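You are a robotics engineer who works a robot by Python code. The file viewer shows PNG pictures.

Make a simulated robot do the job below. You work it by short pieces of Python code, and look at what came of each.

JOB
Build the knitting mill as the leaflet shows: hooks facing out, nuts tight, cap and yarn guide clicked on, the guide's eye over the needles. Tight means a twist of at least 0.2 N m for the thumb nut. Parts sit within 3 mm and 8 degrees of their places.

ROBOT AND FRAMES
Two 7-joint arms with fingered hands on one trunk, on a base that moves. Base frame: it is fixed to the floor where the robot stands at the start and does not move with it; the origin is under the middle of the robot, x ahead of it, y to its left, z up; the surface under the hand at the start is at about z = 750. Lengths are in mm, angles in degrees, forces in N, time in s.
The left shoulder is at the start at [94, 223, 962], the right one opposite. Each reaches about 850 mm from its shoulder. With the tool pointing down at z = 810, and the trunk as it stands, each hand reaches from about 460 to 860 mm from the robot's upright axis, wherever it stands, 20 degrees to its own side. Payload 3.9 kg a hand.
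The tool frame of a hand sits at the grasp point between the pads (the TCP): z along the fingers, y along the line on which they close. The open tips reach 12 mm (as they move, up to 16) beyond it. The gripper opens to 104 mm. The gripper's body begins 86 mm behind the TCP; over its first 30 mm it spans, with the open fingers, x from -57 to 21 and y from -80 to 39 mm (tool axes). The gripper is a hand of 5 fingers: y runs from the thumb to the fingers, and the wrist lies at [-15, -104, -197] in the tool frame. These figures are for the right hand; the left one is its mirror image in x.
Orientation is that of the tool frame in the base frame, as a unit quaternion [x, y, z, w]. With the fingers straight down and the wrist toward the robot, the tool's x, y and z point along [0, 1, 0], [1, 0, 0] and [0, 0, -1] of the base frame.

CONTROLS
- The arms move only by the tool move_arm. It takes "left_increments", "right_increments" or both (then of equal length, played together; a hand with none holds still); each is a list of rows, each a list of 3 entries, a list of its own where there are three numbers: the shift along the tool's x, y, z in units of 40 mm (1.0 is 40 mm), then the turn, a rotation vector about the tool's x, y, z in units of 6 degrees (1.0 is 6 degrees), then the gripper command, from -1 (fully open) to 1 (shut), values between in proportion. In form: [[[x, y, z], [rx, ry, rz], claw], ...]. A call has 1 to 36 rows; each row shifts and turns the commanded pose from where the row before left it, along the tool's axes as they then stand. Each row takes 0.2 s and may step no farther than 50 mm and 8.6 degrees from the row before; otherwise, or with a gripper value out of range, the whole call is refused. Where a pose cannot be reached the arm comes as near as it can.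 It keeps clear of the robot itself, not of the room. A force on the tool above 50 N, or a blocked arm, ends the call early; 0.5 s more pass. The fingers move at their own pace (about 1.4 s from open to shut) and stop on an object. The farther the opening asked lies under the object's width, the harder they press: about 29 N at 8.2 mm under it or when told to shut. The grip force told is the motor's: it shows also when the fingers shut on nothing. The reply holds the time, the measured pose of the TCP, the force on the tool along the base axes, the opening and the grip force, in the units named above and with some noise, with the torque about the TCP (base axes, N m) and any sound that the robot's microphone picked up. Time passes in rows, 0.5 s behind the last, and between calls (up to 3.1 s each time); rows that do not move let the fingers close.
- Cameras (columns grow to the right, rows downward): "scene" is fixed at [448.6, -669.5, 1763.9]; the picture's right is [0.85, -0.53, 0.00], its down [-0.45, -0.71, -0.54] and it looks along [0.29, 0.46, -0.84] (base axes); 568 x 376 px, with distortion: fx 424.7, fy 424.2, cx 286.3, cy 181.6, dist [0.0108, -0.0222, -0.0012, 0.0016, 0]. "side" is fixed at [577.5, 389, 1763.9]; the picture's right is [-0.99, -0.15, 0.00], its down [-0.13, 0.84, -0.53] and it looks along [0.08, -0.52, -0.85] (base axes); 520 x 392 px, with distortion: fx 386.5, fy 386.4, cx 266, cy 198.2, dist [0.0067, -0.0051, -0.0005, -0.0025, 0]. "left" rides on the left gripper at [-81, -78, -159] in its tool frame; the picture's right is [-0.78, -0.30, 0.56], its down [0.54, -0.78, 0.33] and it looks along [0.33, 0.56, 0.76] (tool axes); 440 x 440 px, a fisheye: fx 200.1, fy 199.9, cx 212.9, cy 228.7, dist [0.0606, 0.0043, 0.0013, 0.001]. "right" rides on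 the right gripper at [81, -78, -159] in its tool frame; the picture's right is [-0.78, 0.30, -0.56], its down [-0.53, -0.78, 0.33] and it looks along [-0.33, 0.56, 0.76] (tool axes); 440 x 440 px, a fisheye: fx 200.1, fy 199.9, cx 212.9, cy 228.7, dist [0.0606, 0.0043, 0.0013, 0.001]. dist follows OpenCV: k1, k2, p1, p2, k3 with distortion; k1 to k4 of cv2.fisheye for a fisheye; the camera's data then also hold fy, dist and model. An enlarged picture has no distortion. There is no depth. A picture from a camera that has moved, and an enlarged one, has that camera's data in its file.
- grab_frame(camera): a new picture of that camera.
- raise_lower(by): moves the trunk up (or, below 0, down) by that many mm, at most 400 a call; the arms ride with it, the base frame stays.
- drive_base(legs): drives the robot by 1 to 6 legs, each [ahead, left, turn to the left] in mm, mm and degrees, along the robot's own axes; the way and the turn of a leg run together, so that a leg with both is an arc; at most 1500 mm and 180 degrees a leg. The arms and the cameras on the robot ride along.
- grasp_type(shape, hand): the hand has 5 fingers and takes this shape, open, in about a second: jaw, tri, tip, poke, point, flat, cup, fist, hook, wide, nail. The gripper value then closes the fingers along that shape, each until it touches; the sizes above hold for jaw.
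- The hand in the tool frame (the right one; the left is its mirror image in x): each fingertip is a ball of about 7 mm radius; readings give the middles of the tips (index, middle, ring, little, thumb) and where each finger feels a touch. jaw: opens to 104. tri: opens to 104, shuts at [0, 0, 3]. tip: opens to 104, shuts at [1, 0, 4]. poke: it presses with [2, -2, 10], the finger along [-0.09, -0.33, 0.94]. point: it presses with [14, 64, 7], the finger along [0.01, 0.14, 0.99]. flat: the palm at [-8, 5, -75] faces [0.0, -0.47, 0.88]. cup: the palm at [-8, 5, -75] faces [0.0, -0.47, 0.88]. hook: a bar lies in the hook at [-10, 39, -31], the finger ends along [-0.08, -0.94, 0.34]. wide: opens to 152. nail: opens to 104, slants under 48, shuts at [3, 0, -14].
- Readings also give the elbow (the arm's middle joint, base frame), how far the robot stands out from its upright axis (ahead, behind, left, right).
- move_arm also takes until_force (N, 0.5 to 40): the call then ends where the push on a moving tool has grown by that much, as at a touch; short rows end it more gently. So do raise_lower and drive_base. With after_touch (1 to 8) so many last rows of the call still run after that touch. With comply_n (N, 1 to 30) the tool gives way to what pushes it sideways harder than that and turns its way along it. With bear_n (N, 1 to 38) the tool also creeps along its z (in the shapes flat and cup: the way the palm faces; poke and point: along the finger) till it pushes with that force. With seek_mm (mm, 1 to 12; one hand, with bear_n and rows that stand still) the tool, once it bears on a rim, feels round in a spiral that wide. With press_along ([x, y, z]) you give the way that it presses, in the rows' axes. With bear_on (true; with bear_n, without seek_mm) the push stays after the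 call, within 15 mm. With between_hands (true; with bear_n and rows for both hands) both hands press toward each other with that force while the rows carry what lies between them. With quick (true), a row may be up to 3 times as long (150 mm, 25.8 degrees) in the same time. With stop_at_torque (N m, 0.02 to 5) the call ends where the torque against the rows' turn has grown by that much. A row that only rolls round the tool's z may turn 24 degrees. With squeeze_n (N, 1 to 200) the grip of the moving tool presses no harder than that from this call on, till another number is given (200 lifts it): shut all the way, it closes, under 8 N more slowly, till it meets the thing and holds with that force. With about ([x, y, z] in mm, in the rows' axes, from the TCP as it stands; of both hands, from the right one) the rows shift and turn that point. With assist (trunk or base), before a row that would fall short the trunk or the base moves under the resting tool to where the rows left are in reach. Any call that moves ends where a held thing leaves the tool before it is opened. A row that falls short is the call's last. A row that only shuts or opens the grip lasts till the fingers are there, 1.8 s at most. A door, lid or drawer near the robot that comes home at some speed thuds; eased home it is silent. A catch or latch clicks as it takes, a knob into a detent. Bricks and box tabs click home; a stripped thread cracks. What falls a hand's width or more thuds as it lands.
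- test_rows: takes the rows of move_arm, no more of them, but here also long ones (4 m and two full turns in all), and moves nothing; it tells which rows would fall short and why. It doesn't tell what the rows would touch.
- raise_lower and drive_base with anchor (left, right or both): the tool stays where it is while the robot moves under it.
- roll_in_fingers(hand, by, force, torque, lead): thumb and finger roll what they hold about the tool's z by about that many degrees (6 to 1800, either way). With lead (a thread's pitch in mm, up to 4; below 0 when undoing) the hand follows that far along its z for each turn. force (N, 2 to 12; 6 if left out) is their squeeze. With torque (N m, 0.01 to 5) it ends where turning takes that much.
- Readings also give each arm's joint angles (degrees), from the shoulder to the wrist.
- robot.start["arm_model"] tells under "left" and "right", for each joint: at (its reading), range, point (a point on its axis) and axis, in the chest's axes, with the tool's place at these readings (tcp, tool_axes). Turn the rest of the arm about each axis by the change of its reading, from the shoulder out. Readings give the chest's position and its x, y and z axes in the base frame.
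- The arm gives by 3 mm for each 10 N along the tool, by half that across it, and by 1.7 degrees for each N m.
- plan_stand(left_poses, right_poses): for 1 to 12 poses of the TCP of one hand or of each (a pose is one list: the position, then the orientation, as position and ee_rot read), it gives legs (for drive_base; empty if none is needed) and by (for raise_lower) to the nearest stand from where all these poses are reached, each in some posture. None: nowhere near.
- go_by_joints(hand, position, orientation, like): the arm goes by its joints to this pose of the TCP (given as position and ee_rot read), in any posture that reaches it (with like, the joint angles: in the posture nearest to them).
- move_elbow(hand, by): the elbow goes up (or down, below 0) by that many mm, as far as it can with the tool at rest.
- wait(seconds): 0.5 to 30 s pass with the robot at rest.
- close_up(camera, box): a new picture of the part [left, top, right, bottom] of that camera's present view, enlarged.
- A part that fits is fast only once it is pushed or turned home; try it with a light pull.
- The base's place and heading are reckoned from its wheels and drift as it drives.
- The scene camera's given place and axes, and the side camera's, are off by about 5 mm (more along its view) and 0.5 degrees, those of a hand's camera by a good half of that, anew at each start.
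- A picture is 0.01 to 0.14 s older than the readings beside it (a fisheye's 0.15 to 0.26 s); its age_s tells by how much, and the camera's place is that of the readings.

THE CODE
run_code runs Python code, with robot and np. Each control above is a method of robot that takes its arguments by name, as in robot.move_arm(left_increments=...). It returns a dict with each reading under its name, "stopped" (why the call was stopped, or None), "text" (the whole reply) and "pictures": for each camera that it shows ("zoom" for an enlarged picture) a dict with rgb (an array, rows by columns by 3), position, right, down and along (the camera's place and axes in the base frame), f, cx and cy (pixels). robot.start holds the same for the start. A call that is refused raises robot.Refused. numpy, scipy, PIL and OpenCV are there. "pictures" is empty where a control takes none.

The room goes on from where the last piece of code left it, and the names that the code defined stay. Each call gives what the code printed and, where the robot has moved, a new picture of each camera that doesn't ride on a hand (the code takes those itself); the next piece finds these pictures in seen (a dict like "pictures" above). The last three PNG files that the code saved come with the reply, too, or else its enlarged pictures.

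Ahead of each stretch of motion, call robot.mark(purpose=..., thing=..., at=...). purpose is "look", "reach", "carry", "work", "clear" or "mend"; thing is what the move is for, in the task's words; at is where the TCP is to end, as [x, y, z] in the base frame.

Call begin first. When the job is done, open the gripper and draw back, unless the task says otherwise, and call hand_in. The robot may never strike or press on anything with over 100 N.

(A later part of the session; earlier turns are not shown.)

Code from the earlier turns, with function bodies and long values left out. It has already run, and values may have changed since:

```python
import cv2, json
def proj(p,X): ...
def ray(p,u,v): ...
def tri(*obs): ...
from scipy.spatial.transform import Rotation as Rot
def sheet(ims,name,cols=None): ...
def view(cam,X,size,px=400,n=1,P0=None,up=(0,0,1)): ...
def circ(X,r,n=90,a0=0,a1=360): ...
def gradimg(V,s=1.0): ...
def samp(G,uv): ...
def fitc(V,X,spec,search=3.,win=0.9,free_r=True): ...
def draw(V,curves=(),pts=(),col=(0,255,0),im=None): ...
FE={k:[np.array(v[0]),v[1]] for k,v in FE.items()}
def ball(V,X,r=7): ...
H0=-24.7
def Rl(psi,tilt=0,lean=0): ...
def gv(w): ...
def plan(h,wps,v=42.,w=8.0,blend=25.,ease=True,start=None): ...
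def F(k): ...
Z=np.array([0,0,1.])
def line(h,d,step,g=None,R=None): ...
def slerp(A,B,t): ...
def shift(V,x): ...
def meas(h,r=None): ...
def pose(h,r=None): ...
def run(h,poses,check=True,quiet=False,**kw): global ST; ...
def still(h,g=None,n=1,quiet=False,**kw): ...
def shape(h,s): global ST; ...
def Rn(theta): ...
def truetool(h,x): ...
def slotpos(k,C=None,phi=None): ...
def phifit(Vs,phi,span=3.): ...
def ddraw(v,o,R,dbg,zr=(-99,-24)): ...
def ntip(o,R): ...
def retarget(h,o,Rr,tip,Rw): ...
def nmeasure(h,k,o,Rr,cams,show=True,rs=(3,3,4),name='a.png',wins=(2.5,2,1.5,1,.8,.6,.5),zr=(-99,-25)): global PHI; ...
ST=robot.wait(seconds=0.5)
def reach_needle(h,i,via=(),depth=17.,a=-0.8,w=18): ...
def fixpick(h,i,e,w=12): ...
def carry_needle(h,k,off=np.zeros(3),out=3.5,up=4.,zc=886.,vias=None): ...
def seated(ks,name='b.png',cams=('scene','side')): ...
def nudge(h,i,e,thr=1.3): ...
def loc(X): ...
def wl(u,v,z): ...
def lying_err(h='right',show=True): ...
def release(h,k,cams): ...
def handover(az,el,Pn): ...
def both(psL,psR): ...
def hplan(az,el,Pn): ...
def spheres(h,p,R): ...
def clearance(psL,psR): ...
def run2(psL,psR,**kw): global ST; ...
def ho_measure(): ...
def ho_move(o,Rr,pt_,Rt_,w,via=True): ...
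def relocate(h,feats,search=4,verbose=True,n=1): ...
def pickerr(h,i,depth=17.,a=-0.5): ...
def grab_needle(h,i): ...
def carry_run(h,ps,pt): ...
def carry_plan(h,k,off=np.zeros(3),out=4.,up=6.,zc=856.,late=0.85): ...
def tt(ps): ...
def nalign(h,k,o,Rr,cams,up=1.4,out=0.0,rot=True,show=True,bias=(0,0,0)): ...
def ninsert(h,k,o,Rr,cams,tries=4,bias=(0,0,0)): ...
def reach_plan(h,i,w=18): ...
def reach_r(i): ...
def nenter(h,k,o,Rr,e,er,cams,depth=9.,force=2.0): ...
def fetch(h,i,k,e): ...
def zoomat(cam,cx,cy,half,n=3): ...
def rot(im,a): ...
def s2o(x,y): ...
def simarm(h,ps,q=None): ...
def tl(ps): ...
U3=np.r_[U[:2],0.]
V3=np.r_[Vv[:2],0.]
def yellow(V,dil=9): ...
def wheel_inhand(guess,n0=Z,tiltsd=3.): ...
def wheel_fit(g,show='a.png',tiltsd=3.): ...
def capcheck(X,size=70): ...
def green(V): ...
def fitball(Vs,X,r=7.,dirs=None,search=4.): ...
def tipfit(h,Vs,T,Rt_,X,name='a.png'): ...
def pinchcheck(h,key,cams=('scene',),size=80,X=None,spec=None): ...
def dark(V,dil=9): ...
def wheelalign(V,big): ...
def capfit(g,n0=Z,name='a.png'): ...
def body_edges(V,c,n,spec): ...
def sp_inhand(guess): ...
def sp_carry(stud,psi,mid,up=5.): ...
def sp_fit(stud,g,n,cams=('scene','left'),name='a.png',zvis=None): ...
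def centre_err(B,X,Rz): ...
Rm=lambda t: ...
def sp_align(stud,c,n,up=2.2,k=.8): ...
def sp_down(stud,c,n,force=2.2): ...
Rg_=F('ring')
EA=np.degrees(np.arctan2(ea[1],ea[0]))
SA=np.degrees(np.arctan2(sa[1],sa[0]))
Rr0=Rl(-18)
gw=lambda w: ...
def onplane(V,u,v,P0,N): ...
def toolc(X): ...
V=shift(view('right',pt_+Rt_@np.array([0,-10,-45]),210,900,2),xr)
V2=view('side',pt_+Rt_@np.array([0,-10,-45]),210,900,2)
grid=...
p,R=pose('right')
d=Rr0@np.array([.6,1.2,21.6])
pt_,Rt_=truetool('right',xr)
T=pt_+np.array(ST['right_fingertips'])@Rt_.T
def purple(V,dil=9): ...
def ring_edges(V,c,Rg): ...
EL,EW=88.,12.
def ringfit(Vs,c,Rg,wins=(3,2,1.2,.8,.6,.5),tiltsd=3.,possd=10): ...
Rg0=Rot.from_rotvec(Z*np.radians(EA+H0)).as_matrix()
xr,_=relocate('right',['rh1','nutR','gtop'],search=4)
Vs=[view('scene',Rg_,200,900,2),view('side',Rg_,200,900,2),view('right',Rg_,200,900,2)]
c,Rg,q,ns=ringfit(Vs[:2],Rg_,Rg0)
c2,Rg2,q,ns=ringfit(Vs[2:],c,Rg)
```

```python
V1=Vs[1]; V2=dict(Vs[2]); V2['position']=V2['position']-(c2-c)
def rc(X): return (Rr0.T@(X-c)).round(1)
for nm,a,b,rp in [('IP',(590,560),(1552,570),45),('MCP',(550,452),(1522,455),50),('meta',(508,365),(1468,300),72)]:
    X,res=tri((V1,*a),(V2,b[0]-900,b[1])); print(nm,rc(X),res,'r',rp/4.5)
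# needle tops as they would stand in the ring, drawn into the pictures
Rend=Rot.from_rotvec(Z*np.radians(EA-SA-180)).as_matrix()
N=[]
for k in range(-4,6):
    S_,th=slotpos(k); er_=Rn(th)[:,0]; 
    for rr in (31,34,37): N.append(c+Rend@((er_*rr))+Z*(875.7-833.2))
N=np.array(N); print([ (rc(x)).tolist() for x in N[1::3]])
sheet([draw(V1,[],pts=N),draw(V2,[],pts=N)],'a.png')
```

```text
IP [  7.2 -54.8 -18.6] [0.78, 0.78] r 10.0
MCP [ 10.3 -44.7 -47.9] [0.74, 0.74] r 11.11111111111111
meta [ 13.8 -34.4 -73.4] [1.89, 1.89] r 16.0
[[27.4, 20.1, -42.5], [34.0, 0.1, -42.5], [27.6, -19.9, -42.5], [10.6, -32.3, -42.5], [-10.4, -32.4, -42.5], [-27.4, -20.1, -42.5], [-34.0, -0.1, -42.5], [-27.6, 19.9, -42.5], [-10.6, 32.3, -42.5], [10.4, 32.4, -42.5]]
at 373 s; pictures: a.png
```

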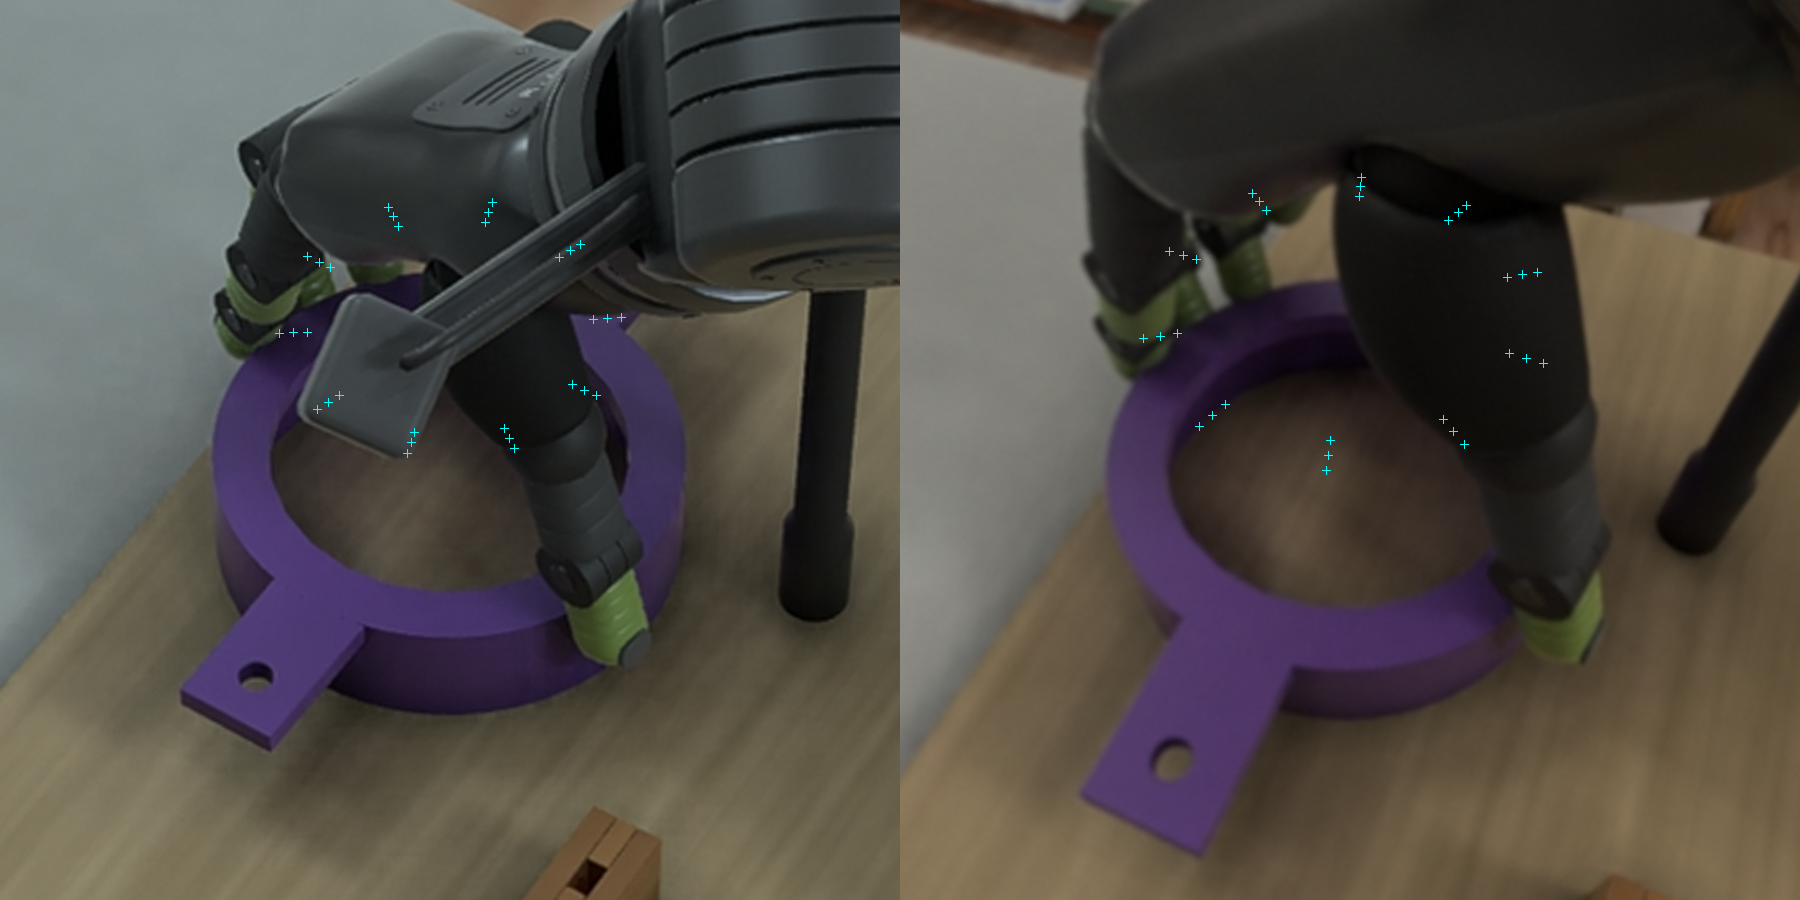

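```python
p,R=pose('right'); dR=Rot.from_rotvec(Z*np.radians(13)).as_matrix(); cc=p-Rr0@np.array([3.5,0,0]); pn=cc+dR@(p-cc)-Z*4.2; Rr1=dR@R
robot.mark(purpose='reach',thing='cam ring',at=pn.tolist())
still('right',gw(116),1,quiet=True)
run('right',[((p+pn)/2,slerp(R,Rr1,.5),gw(116)),(pn,Rr1,gw(114)),(pn,Rr1,gw(112))])
still('right',gw(92),1,squeeze_n=16); still('right',gw(92),1)
print(ST['right_fingertips'])
Vs=[view('scene',Rg_,200,900,2),view('side',Rg_,200,900,2),view('right',Rg_,200,900,2)]
c,Rg,q,ns=ringfit(Vs[:2],c,Rg); print(c-Rg_,np.degrees(Rot.from_matrix(Rg@Rg0.T).as_rotvec()),q,ns)
c2,Rg2,q,ns=ringfit(Vs[2:],c,Rg); print(c2-Rg_,np.degrees(Rot.from_matrix(Rg2@Rg0.T).as_rotvec()),q,ns)
V1=Vs[1]; V2=dict(Vs[2]); V2['position']=V2['position']-(c2-c); N=N-N.mean(0)+c+Z*42.5
sheet([draw(V1,[ring_edges(V1,c,Rg)[0]],pts=N),draw(V2,[ring_edges(V2,c,Rg)[0]],pts=N)],'a.png')
```

```text
right t 376.0 p [ 681.6 -412.3  780.5] psi -4.6 z [-0.4 -0.2] F [0.6, -1.1, -0.6]  T [0.03, -0.02, -0.02] w 111.8 gf 0.0 []
   meas-cmd [ 0.82 -0.98 -0.97] [-0.23  0.4   0.37] rows 3
right t 377.0 p [ 681.2 -412.3  782.5] psi -4.8 z [-0.5 -0.1] F [-0.7, 1.2, 0.8] [0.28, 0.11, 0.79] T [0.07, 0.15, -0.04] w 102.2 gf 9.7 ['right_touch: [[6.3, 48.5, -7.1], -, -, -, [0.0, -54.5, -5.9]]']
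   meas-cmd [ 0.42 -0.98  1.03] [-0.13  0.45  0.21] rows 1
right t 377.7 p [ 680.2 -411.8  782.2] psi -4.6 z [-0.6 -0.1] F [-1.0, 1.1, 2.8] [-0.58, 0.54, 2.81] T [0.07, 0.17, 0.01] w 95.3 gf 15.7 ['right_touch: [[5.9, 49.2, -6.4], [-10.0, 49.9, 4.0], [-24.6, 46.7, 0.0], -, [0.1, -52.8, -4.4]]']
   meas-cmd [-0.58 -0.48  0.73] [-0.09  0.61  0.37] rows 1
[[6.5, 56.8, 3.7], [-11.2, 55.9, 4.2], [-27.8, 52.2, 0.1], [-43.3, 51.7, -15.6], [0.1, -59.5, 1.0]]
[-1.68  0.48  0.37] [-0.03  0.66 -0.03] 271.6861996932565 [282, 271]
[-0.44 -0.18 -1.09] [-0.15 -0.34  0.22] 134.4011198337874 [240]
at 378 s; pictures: scene, side, a.png
```

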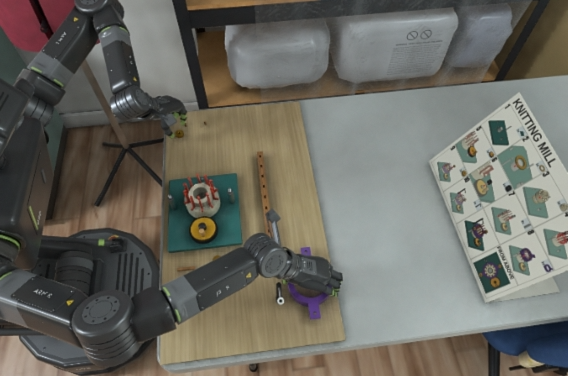

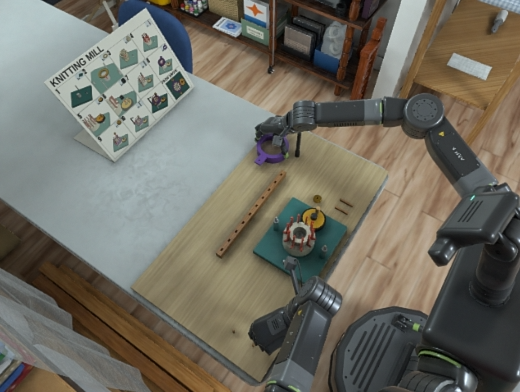

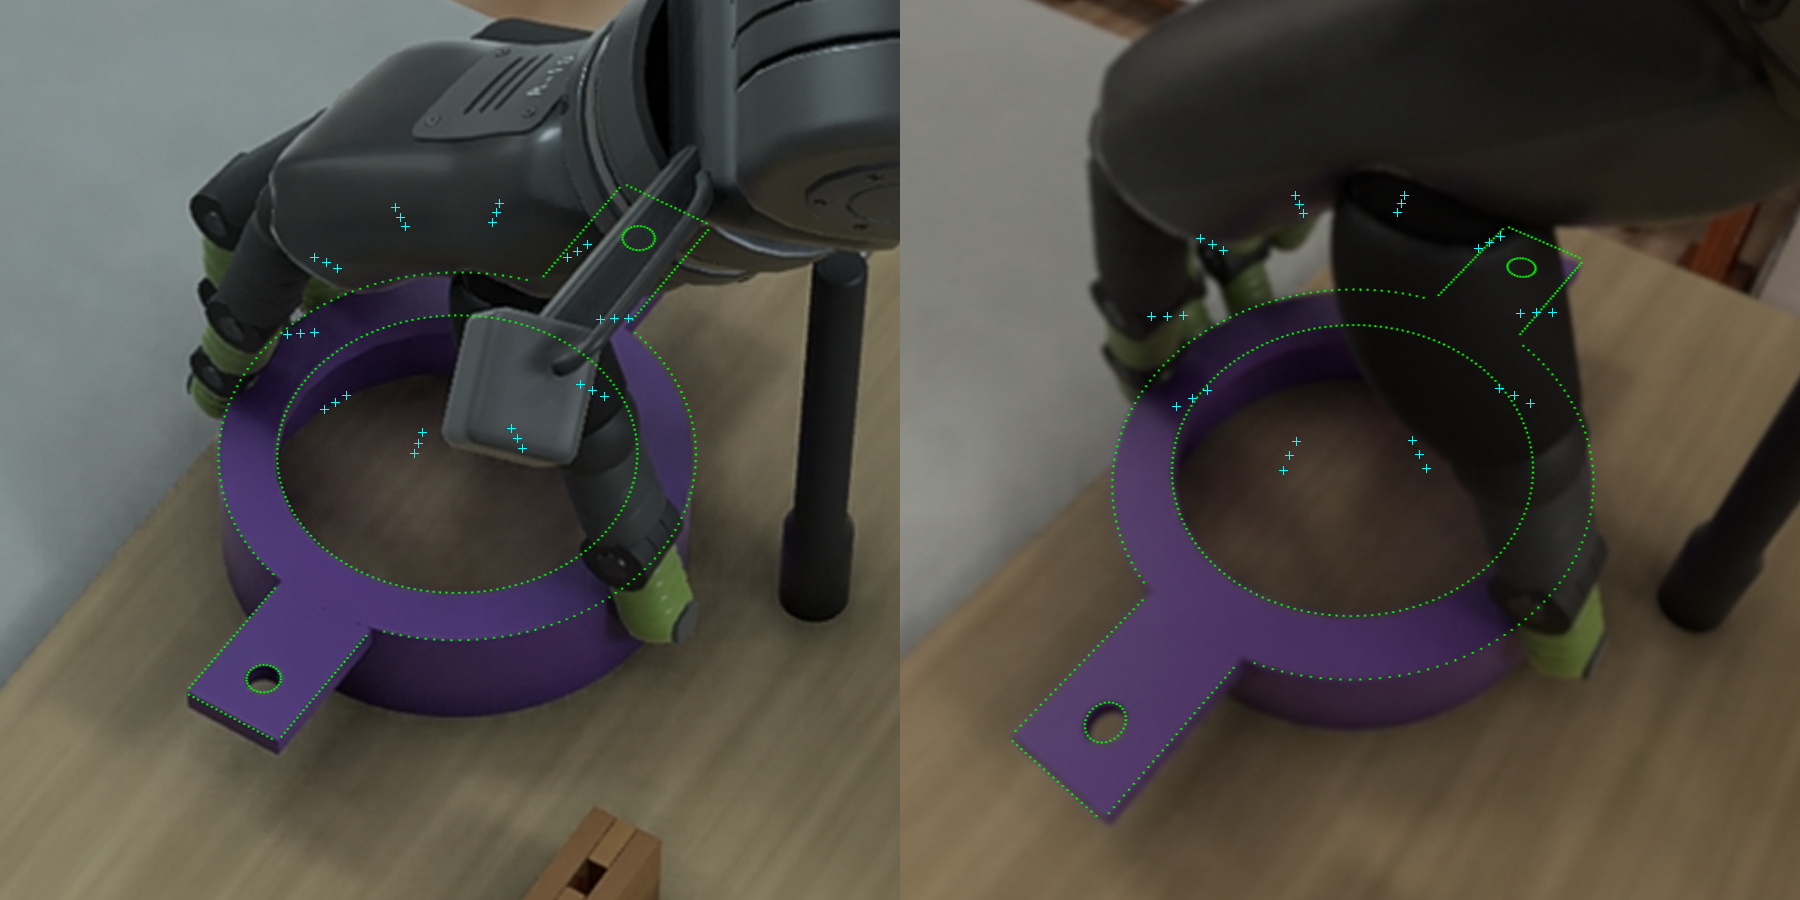

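```python
p,R=pose('right'); cR=c.copy(); ct=R.T@(cR-(p+np.array([-.6,-.5,.7]))); Rin=R.T@Rg
MID=(F('stud1')+F('stud2'))/2; RgT=Rot.from_rotvec(Z*np.radians(SA+H0+180)).as_matrix()
ya=np.degrees(Rot.from_matrix(RgT@Rg.T).as_rotvec()[2]); print(ya,ct)
Rm=lambda t:Rot.from_rotvec(Z*np.radians(ya*t)).as_matrix()@R
def at(u,v,z,t): return (wl(u,v,z)-Rm(t)@ct,Rm(t),None)
lc=loc(cR); lm=loc(MID)
ps=line('right',[0,0,16],5.5)
wp=[at(lc[0],lc[1]+2,845,0),at(lc[0]-8,lc[1]+30,900,.05),at(660,-120,918,.42),at(lm[0]+8,lm[1]-8,918,.96),at(lm[0],lm[1],910,1),at(lm[0],lm[1],888,1)]
ps+=plan('right',wp,v=32,w=7.5,blend=18,start=ps[-1][:2]); ps+=ps[-1:]*2
print([tuple(loc(q_[0]+q_[1]@ct).round().tolist()) for q_ in ps]); print(clearance([(*pose('left'),0)]*len(ps),ps).min(),tt(ps+[(ps[-1][0]-Z*28,ps[-1][1],0),(ps[-1][0]-Z*56,ps[-1][1],0)]))
robot.mark(purpose='carry',thing='cam ring',at=(ps[-1][0]-Z*55).tolist())
run('right',ps); print(ST['right_fingertips'])
pm,Rm_=meas('right'); g=pm+Rm_@ct; Rg=Rm_@Rin
def ringmeas(g,Rg,name='a.png',wins=(4,3,2,1.2,.8,.6,.5)):
    xr,_=relocate('right',['wheel','stud2','pin','cap','nutL'],search=4,verbose=False)
    Vs=[view('scene',g-Z*8,210,900,3),view('side',g-Z*8,210,900,3),shift(view('right',g-Z*8,210,900,2),xr)]
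    def rep(nm,c,Rg,q,ns):
        h1=c-Rg[:,0]*75.65-Rg[:,2]*5; h2=c+Rg[:,0]*75.65-Rg[:,2]*5
        print(' ',nm,'centre',loc(c)-loc(MID),'z %.1f'%c[2],'rot(u,v,z)',np.degrees([Rot.from_matrix(Rg@RgT.T).as_rotvec()@a for a in(U3,V3,Z)]),'h1',loc(h1)-loc(F('stud1')),'h2',loc(h2)-loc(F('stud2')),round(q),ns)
    c,Rg,q,ns=ringfit(Vs[:2],g,Rg,wins=wins); rep('fixed',c,Rg,q,ns)
    c2,Rg2,q,ns=ringfit(Vs[2:],c,Rg); rep('right',c2,Rg2,q,ns)
    st=[circ(F(k)-Z,2.8,10) for k in('stud1','stud2')]
    sheet([draw(v,[ring_edges(v,c,Rg)[0][::2]]+st)[130:770] for v in Vs],name,2); return c,Rg
c,Rg=ringmeas(g,Rg)
```

```text
91.19239408546724 [-3.01 -2.61 -5.97]
[(756.0, -246.0, 793.0), (756.0, -246.0, 798.0), (756.0, -246.0, 803.0), (756.0, -245.0, 825.0), (755.0, -240.0, 854.0), (751.0, -226.0, 881.0), (743.0, -211.0, 901.0), (724.0, -190.0, 905.0), (705.0, -170.0, 909.0), (687.0, -150.0, 912.0), (668.0, -129.0, 916.0), (650.0, -112.0, 918.0), (629.0, -96.0, 918.0), (609.0, -80.0, 918.0), (588.0, -64.0, 918.0), (568.0, -48.0, 918.0), (547.0, -31.0, 918.0), (527.0, -15.0, 918.0), (511.0, -1.0, 908.0), (510.0, 0.0, 888.0), (510.0, 0.0, 888.0), (510.0, 0.0, 888.0)]
77.0 every row is in reach
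right t 379.5 p [ 680.1 -406.5  846.6] psi -3.7 z [-0.2 -0.1] F [0.3, 0.0, -0.7]  T [-0.02, 0.02, 0.02] w 91.1 gf 0.2 ['stopped in row 7 (right hand): the held thing left the tool; the commanded pose is now the measured one']
   meas-cmd [0. 0. 0.] [0. 0. 0.] rows 22
[[5.6, 53.7, 4.5], [-10.4, 53.3, 3.9], [-28.6, 52.6, -0.6], [-43.5, 53.3, -16.8], [-0.5, -53.2, 1.6]]
  fixed centre [ 241.83 -241.63    6.91] z 852.2 rot(u,v,z) [ -0.97   1.42 -89.94] h1 [ 165.98 -317.14    1.54] h2 [ 317.42 -166.08    2.28] 58 [73, 64]
  right centre [ 241.95 -242.44    7.06] z 852.4 rot(u,v,z) [ -1.19   1.29 -88.07] h1 [ 168.56 -317.93    1.95] h2 [ 315.05 -166.95    2.17] 17 [35]
at 379 s; pictures: scene, side, a.png
```

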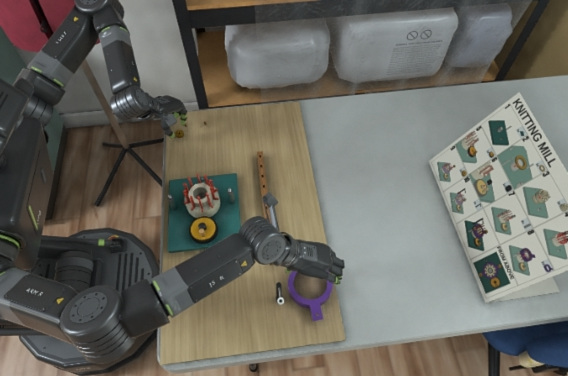

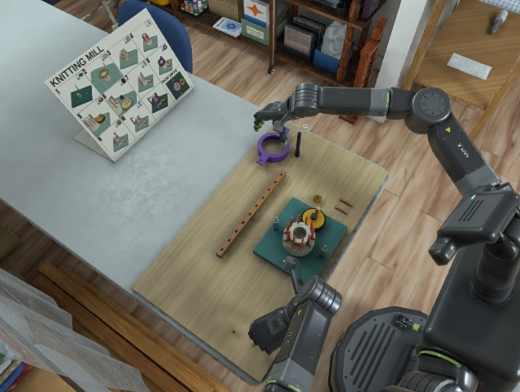

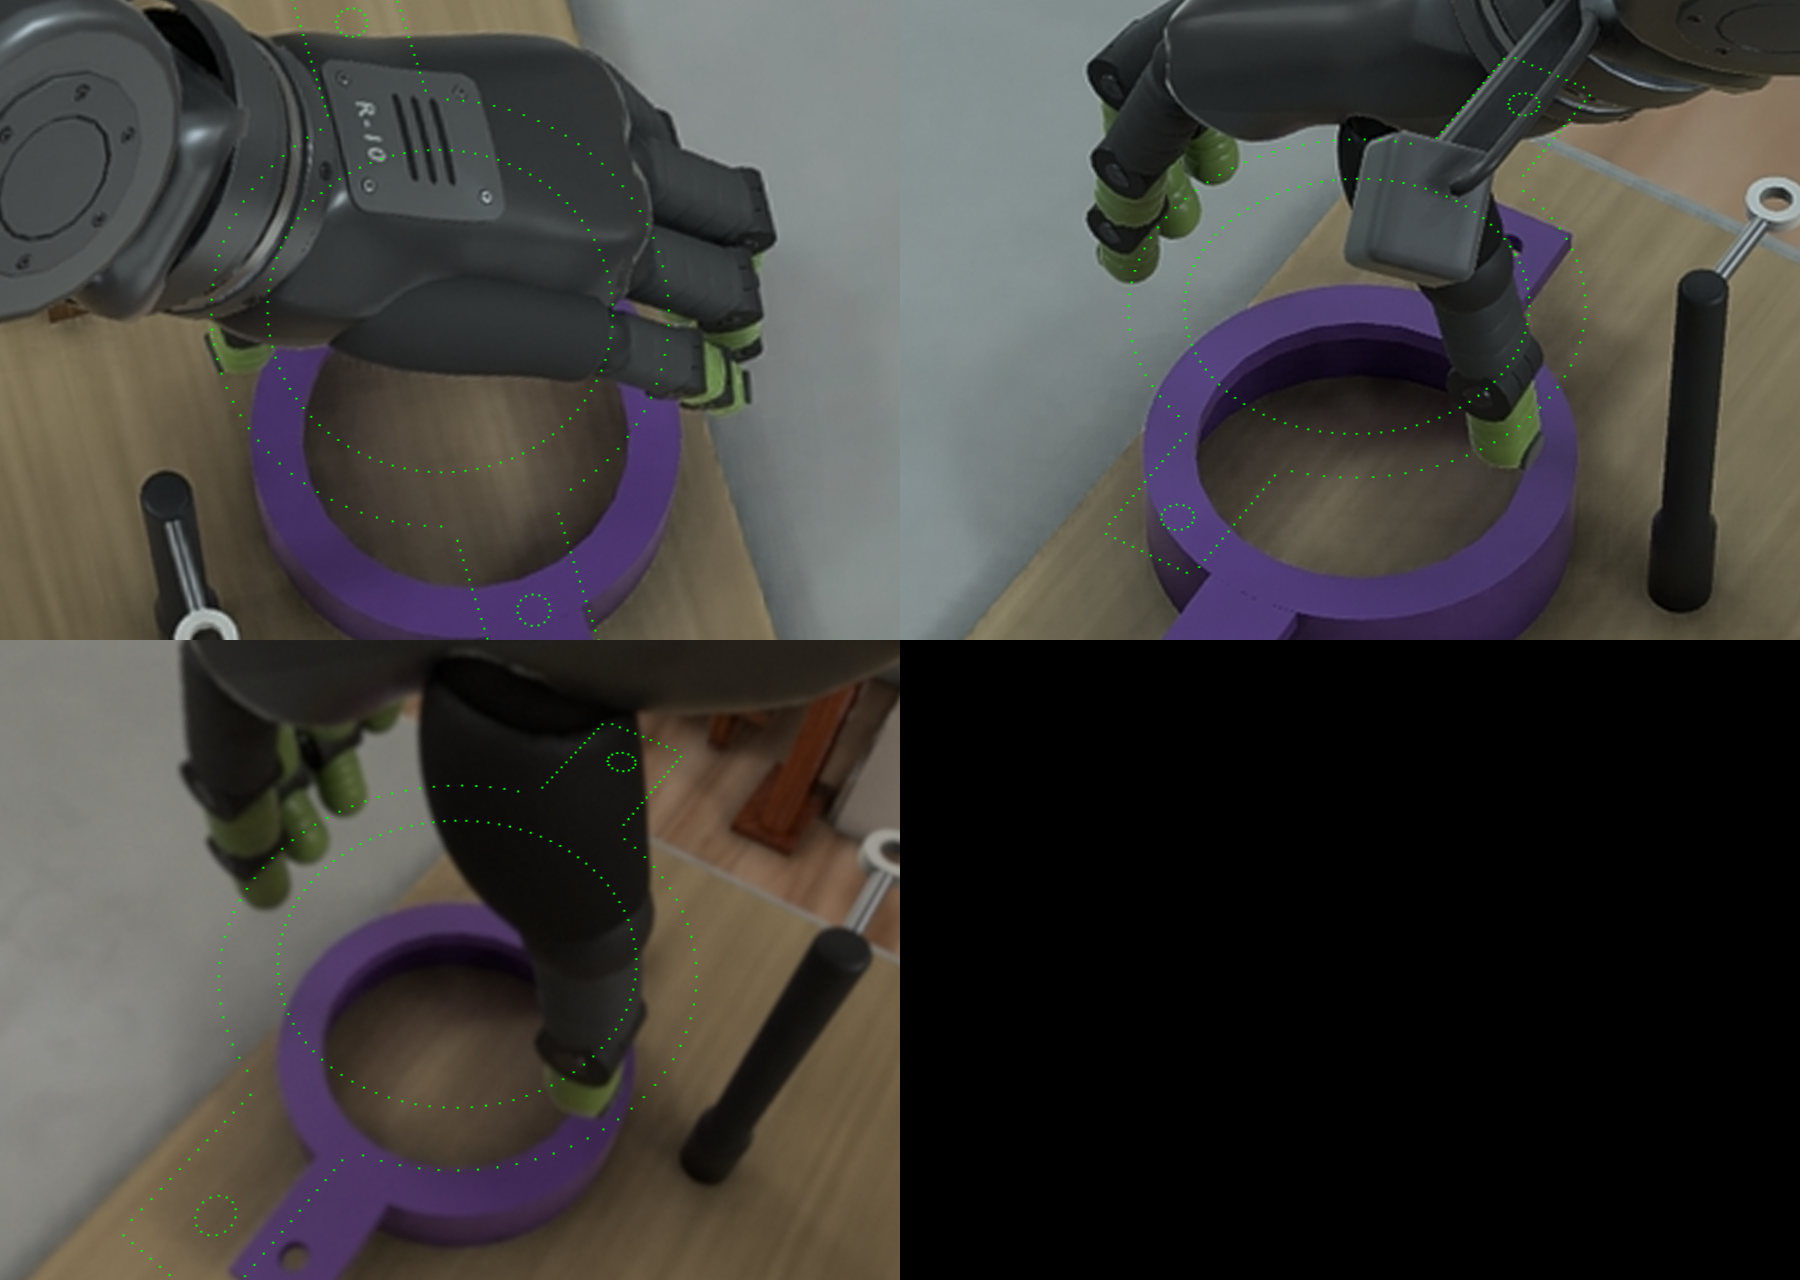

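```python
Vs=[view('scene',Rg_,200,900,3),view('side',Rg_,200,900,3)]
best=None
for d in [(a,b,0) for a in(-3,0,3) for b in(-3,0,3)]:
    o_=ringfit(Vs,Rg_+np.array(d),Rg0,tiltsd=.3)
    if best is None or o_[2]>best[2]: best=o_
c,Rg,q,ns=best; print(loc(c),loc(c)-loc(Rg_),np.degrees(Rot.from_matrix(Rg@Rg0.T).as_rotvec()),q,ns)
Rg=Rot.from_rotvec(Z*np.arctan2(Rg[1,0],Rg[0,0])).as_matrix(); cR=c.copy(); RgB=Rg.copy()
FE['ring'][0]=c.copy(); FE['rh1'][0]=c+Rg[:,0]*75.65; FE['rh2'][0]=c-Rg[:,0]*75.65
v=view('side',F('gtop'),60,400,2); print('guide',fitc(v,F('gtop'),FE['gtop'][1],search=3,free_r=False)[0]-F('gtop'))
sheet([draw(v,[ring_edges(v,c,Rg)[0][::2]]) for v in Vs],'a.png')
```

```text
[ 755.62 -250.39  787.95] [-2.01 -3.98  0.18] [0.1  0.09 3.54] 325.4160205859308 [262, 386]
guide [-0.01  0.07  0.  ]
at 379 s; pictures: a.png
```

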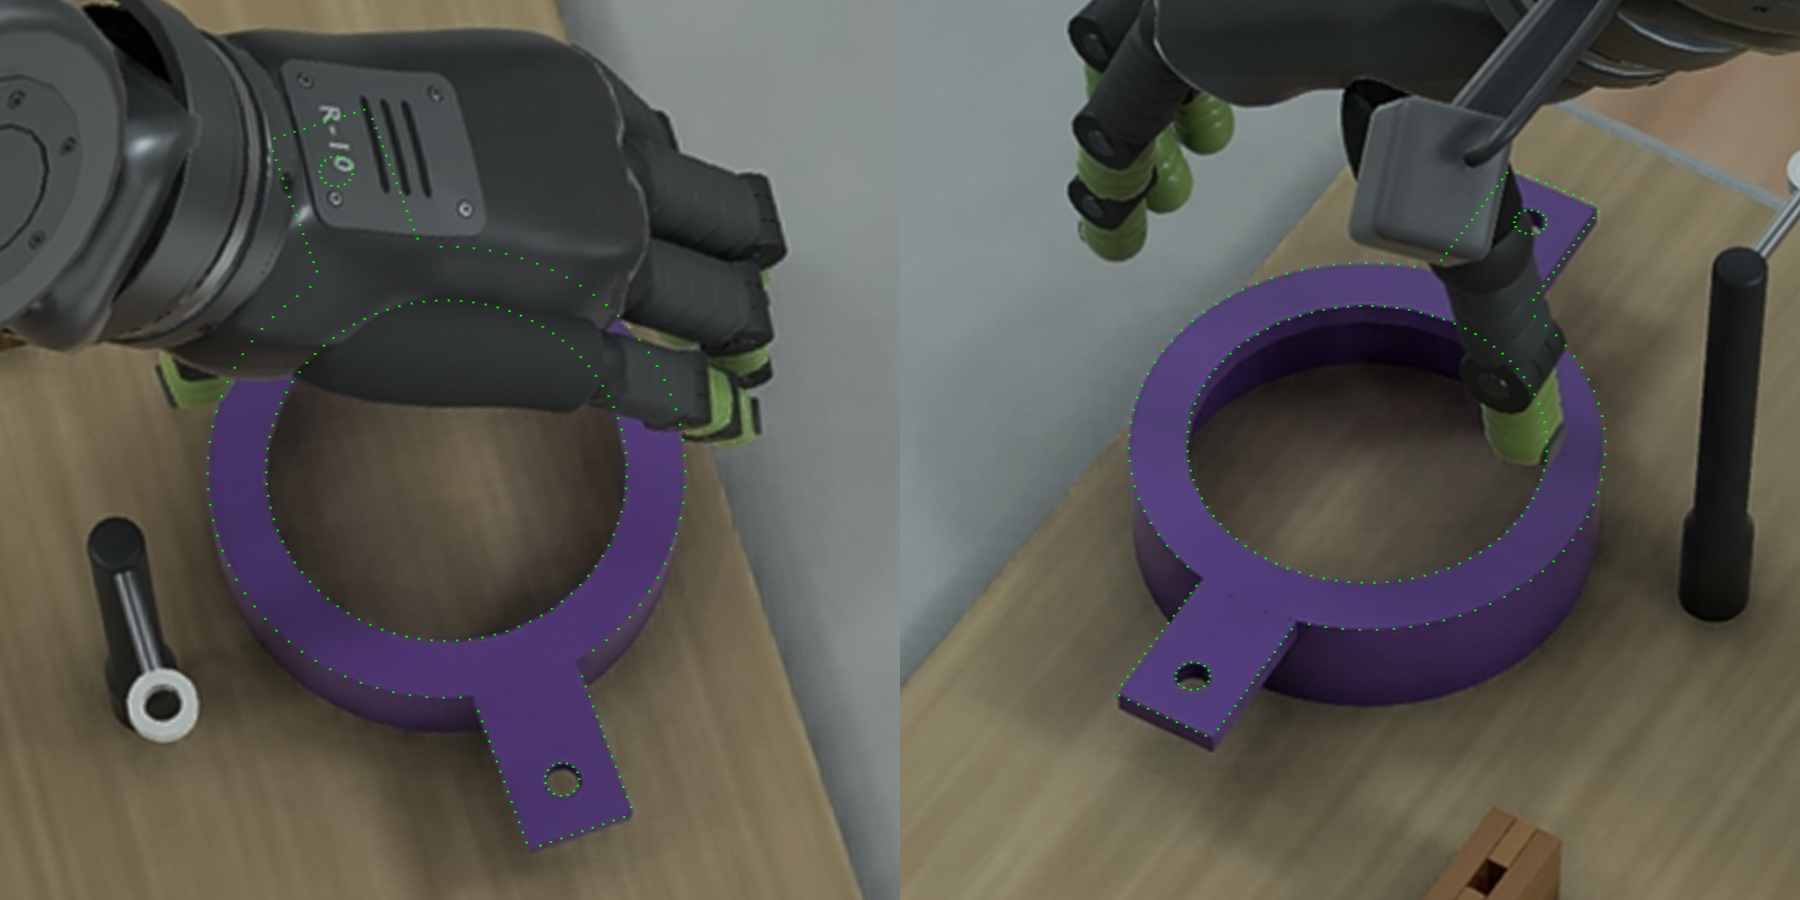

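```python
EAn=np.degrees(np.arctan2(RgB[1,0],RgB[0,0]))-H0; Re=Rl(EAn-90,0,-5); Rze=Rl(EAn-90)
E0=cR-RgB[:,0]*68.3-Z*2.5; gE=E0-Re@np.array([0,-.5,3.6])
robot.mark(purpose='mend',thing='cam ring',at=gE.tolist())
shape('right','tri'); p,R=pose('right')
ps=[(p+U3*8,R,gv(70)),(p+U3*9-V3*6,slerp(R,Re,.3),gv(46))]
ps+=plan('right',[(gE+Z*34+U3*2,Re,gv(44)),(gE+Z*14,Re,gv(44))],v=28,w=6,blend=16,start=ps[-1][:2]); ps=[(a,b,gv(70) if i==0 else gv(44)) for i,(a,b,_) in enumerate(ps)]; ps+=ps[-1:]*2
run('right',ps); print(ST['right_fingertips'])
def earcheck(name='a.png'):
    Vr=view('right',cR-RgB[:,0]*35,170,900,2); c2,Rg2,q,ns=ringfit([Vr],cR,RgB,wins=(4,3,2,1.2,.8,.6,.5),tiltsd=.01); d=cR-c2; print('  cam shift',d,round(q))
    pt_,Rt_=truetool('right',np.zeros(6)); pt_=pt_+d; T=pt_+np.array(ST['right_fingertips'])@Rt_.T
    W=view('right',E0+Z*4,80,640,2); W['position']=W['position']+d
    Vs=[view('scene',E0+Z*4,80,640,3),view('side',E0+Z*4,80,640,3),W]; out=[]
    for i,s,r in((0,-1,7.),(1,-1,7.),(4,1,8.)):
        B,q=fitball(Vs,T[i],r,Rt_@np.array([0,.6*s,.8]),search=3); out.append(B); print('  tip',i,'model',Rze.T@(T[i]-E0),'fit',Rze.T@(B-E0),round(q,3))
    sheet([draw(v,[ball(v,t,r) for t,r in zip(T[[0,1,4]],(7,7,8))]+[ring_edges(v,cR,RgB)[0]]) for v in Vs],name); return T,out
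T,B=earcheck()
```

```text
right t 382.4 p [ 649.1 -479.7  803. ] psi 2.4 z [-1.9 -4.8] F [0.6, -0.5, -0.6] [0.12, 0.02, -0.11] T [0.03, -0.02, 0.01] w 43.3 gf 0.1 []
   meas-cmd [-0.04 -0.26 -0.04] [-0.21 -0.03  0.15] rows 9
[[9.1, 29.4, 3.8], [-8.4, 28.8, 4.2], [-24.8, -6.6, -55.3], [-37.0, -8.4, -61.7], [0.0, -29.2, 2.4]]
  cam shift [-0.06  2.31  1.51] 236
  tip 0 model [ 10.6   29.41 -13.54] fit [  9.89  30.12 -13.13] 0.029
  tip 1 model [ -6.86  28.82 -14.75] fit [ -7.49  30.19 -14.26] 0.029
  tip 4 model [  1.62 -29.19 -15.64] fit [  2.32 -29.84 -16.21] 0.025
at 382 s; pictures: scene, side, a.png
```

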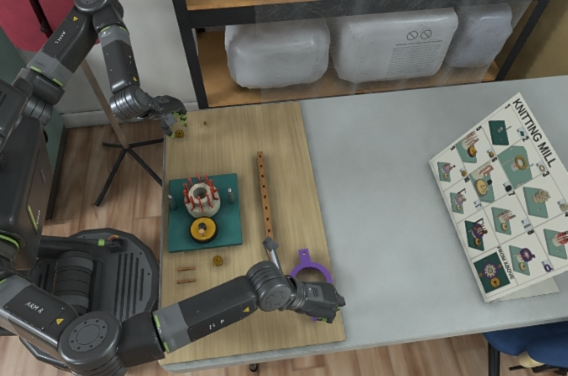

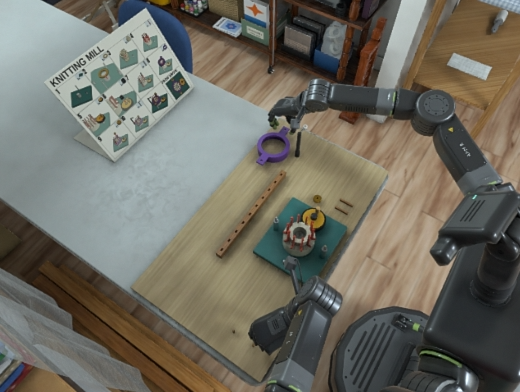

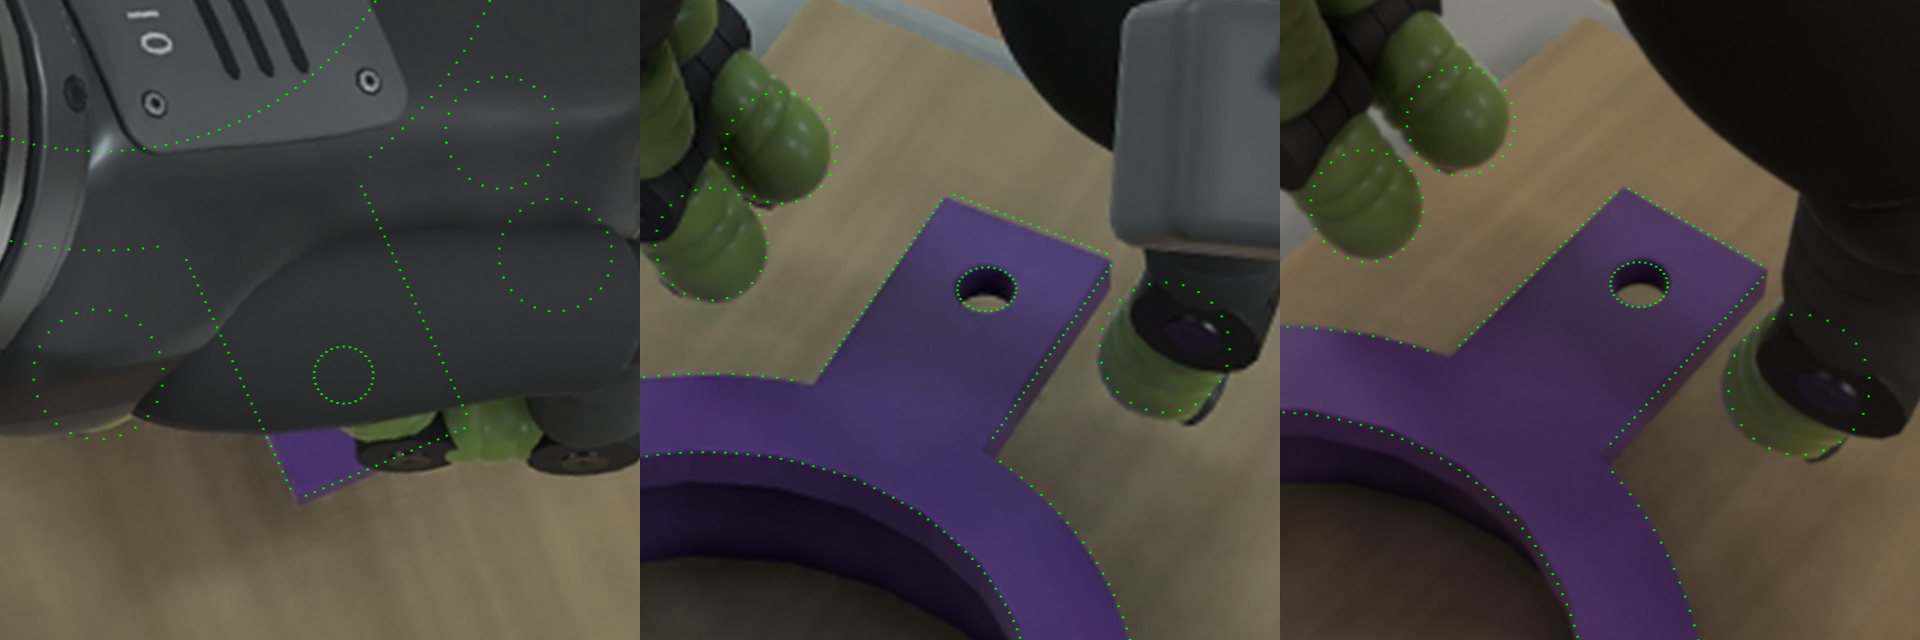

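```python
p,R=pose('right'); d=Rze@np.array([-1.0,-.2,14.8])
run('right',[(p+d*.6,R,gv(40))]+[(p+d,R,gv(34))]*3)
T,B=earcheck()
```

```text
right t 383.4 p [ 649.6 -480.8  788.4] psi 2.4 z [-1.9 -4.8] F [0.0, -0.2, -1.7] [-0.3, 0.08, -0.69] T [0.0, 0.0, -0.01] w 32.4 gf 0.1 []
   meas-cmd [ 1.03 -0.51  0.16] [-0.21 -0.03  0.15] rows 4
  cam shift [-0.36  1.05  2.33] 215
  tip 0 model [ 8.86 23.93  1.64] fit [10.48 25.21 -0.23] 0.032
  tip 1 model [-7.89 24.56  0.33] fit [-6.17 24.1  -2.16] 0.031
  tip 4 model [  0.25 -22.66  -1.61] fit [  0.35 -21.33   0.69] 0.03
at 383 s; pictures: scene, side, a.png
```

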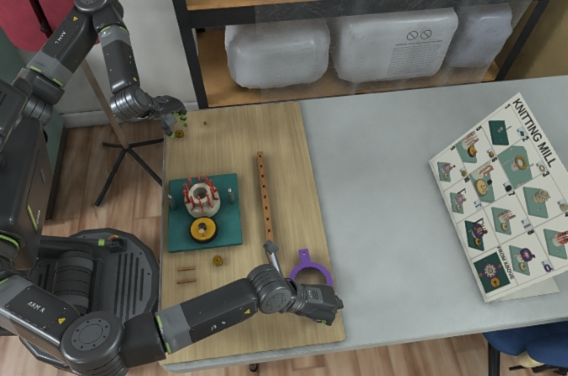

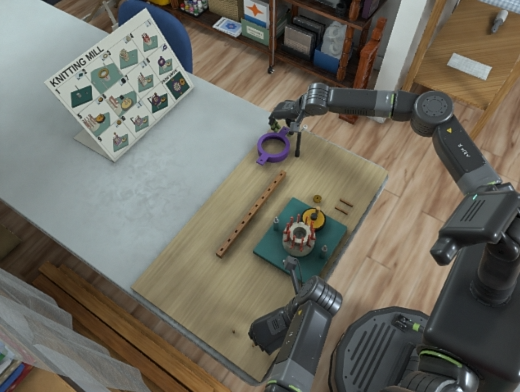

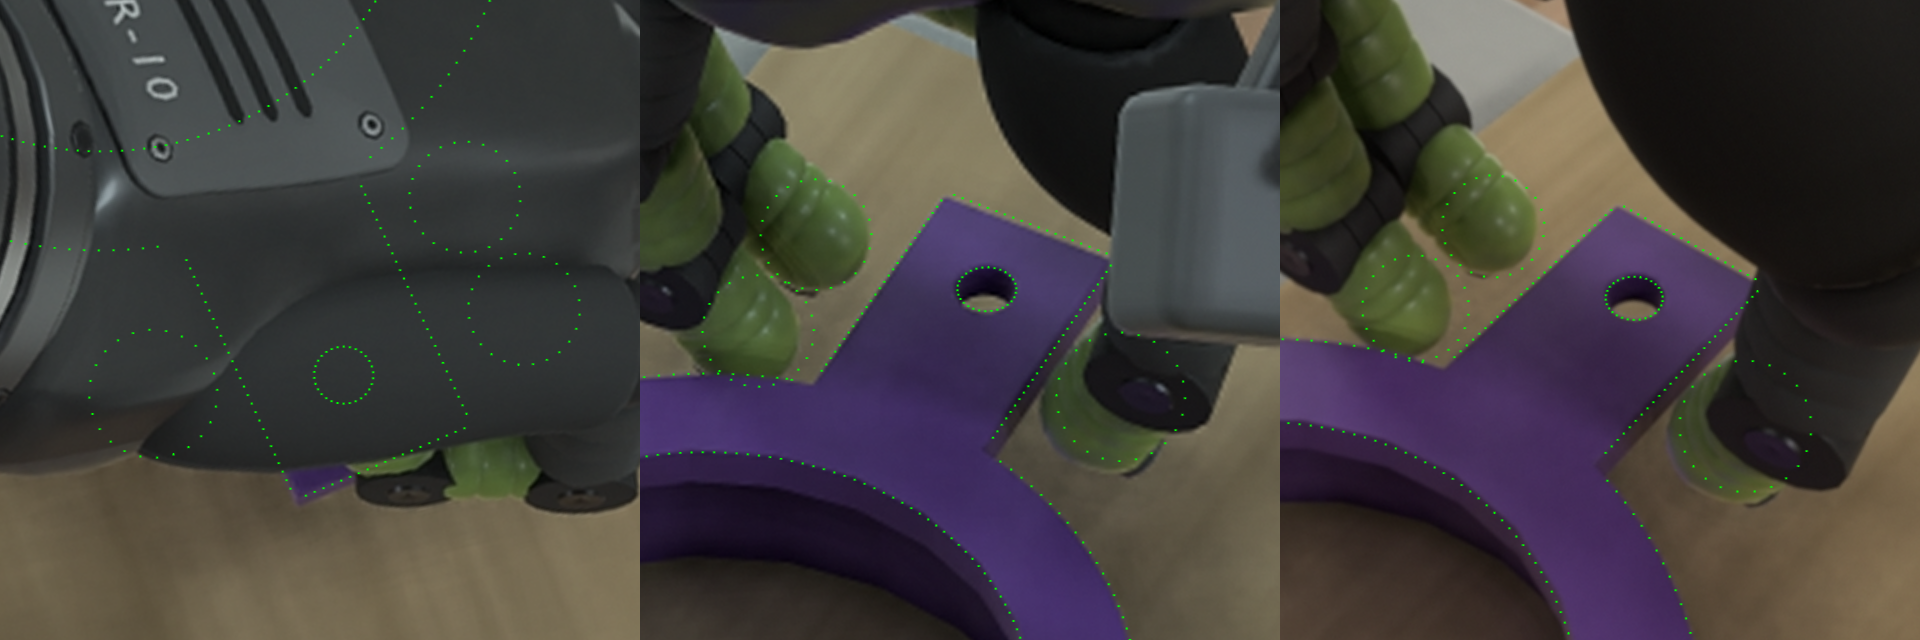

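```python
still('right',1.0,1,squeeze_n=28); 
if not ST['stopped']:
    still('right',1.0,2); print(ST['right_fingertips'])
    def ringpose(g,Rg,name='a.png',cams=('scene','side'),tiltsd=10):
        Vs=[view(cm,g,220,900,2) for cm in cams]
        c,Rg,q,ns=ringfit(Vs,g,Rg,wins=(5,4,3,2,1.2,.8,.6,.5),tiltsd=tiltsd); r=np.degrees(Rot.from_matrix(RgB.T@Rg).as_rotvec()); print('  ring',RgB.T@(c-cR),'roll,sag,yaw',r,round(q),ns)
        sheet([draw(v,[ring_edges(v,c,Rg)[0][::2]]) for v in Vs],name); return c,Rg
    c,Rg=ringpose(cR,RgB,cams=('side','scene'))
```

```text
right t 384.5 p [ 649.5 -480.6  788. ] psi 2.4 z [-1.9 -4.8] F [-0.1, -0.1, -0.5] [0.23, 0.28, -0.06] T [0.01, -0.02, 0.01] w 17.5 gf 27.6 ['right_touch: [[8.1, 12.8, 3.9], [-8.8, 12.4, 3.7], -, -, [0.1, -12.2, 3.0]]']
   meas-cmd [ 0.93 -0.31 -0.24] [-0.21 -0.03  0.15] rows 1
right t 385.3 p [ 649.5 -481.   788.2] psi 2.3 z [-1.9 -4.7] F [0.1, -0.5, -0.2] [-0.19, 0.1, -0.37] T [0.01, -0.02, -0.04] w 15.2 gf 28.1 ['right_touch: [[9.9, 12.4, 4.3], [-8.8, 11.9, 3.1], -, -, [-0.2, -12.4, 3.3]]']
   meas-cmd [ 0.93 -0.71 -0.04] [-0.12  0.03  0.05] rows 2
[[9.6, 15.9, 5.0], [-9.2, 16.2, 4.6], [-24.3, -5.9, -64.0], [-36.1, -7.4, -68.7], [0.4, -16.9, 2.4]]
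  ring [-0.25 -0.04  0.08] roll,sag,yaw [ 0.46 -0.09  0.4 ] 352 [462, 242]
at 385 s; pictures: scene, side, a.png
```

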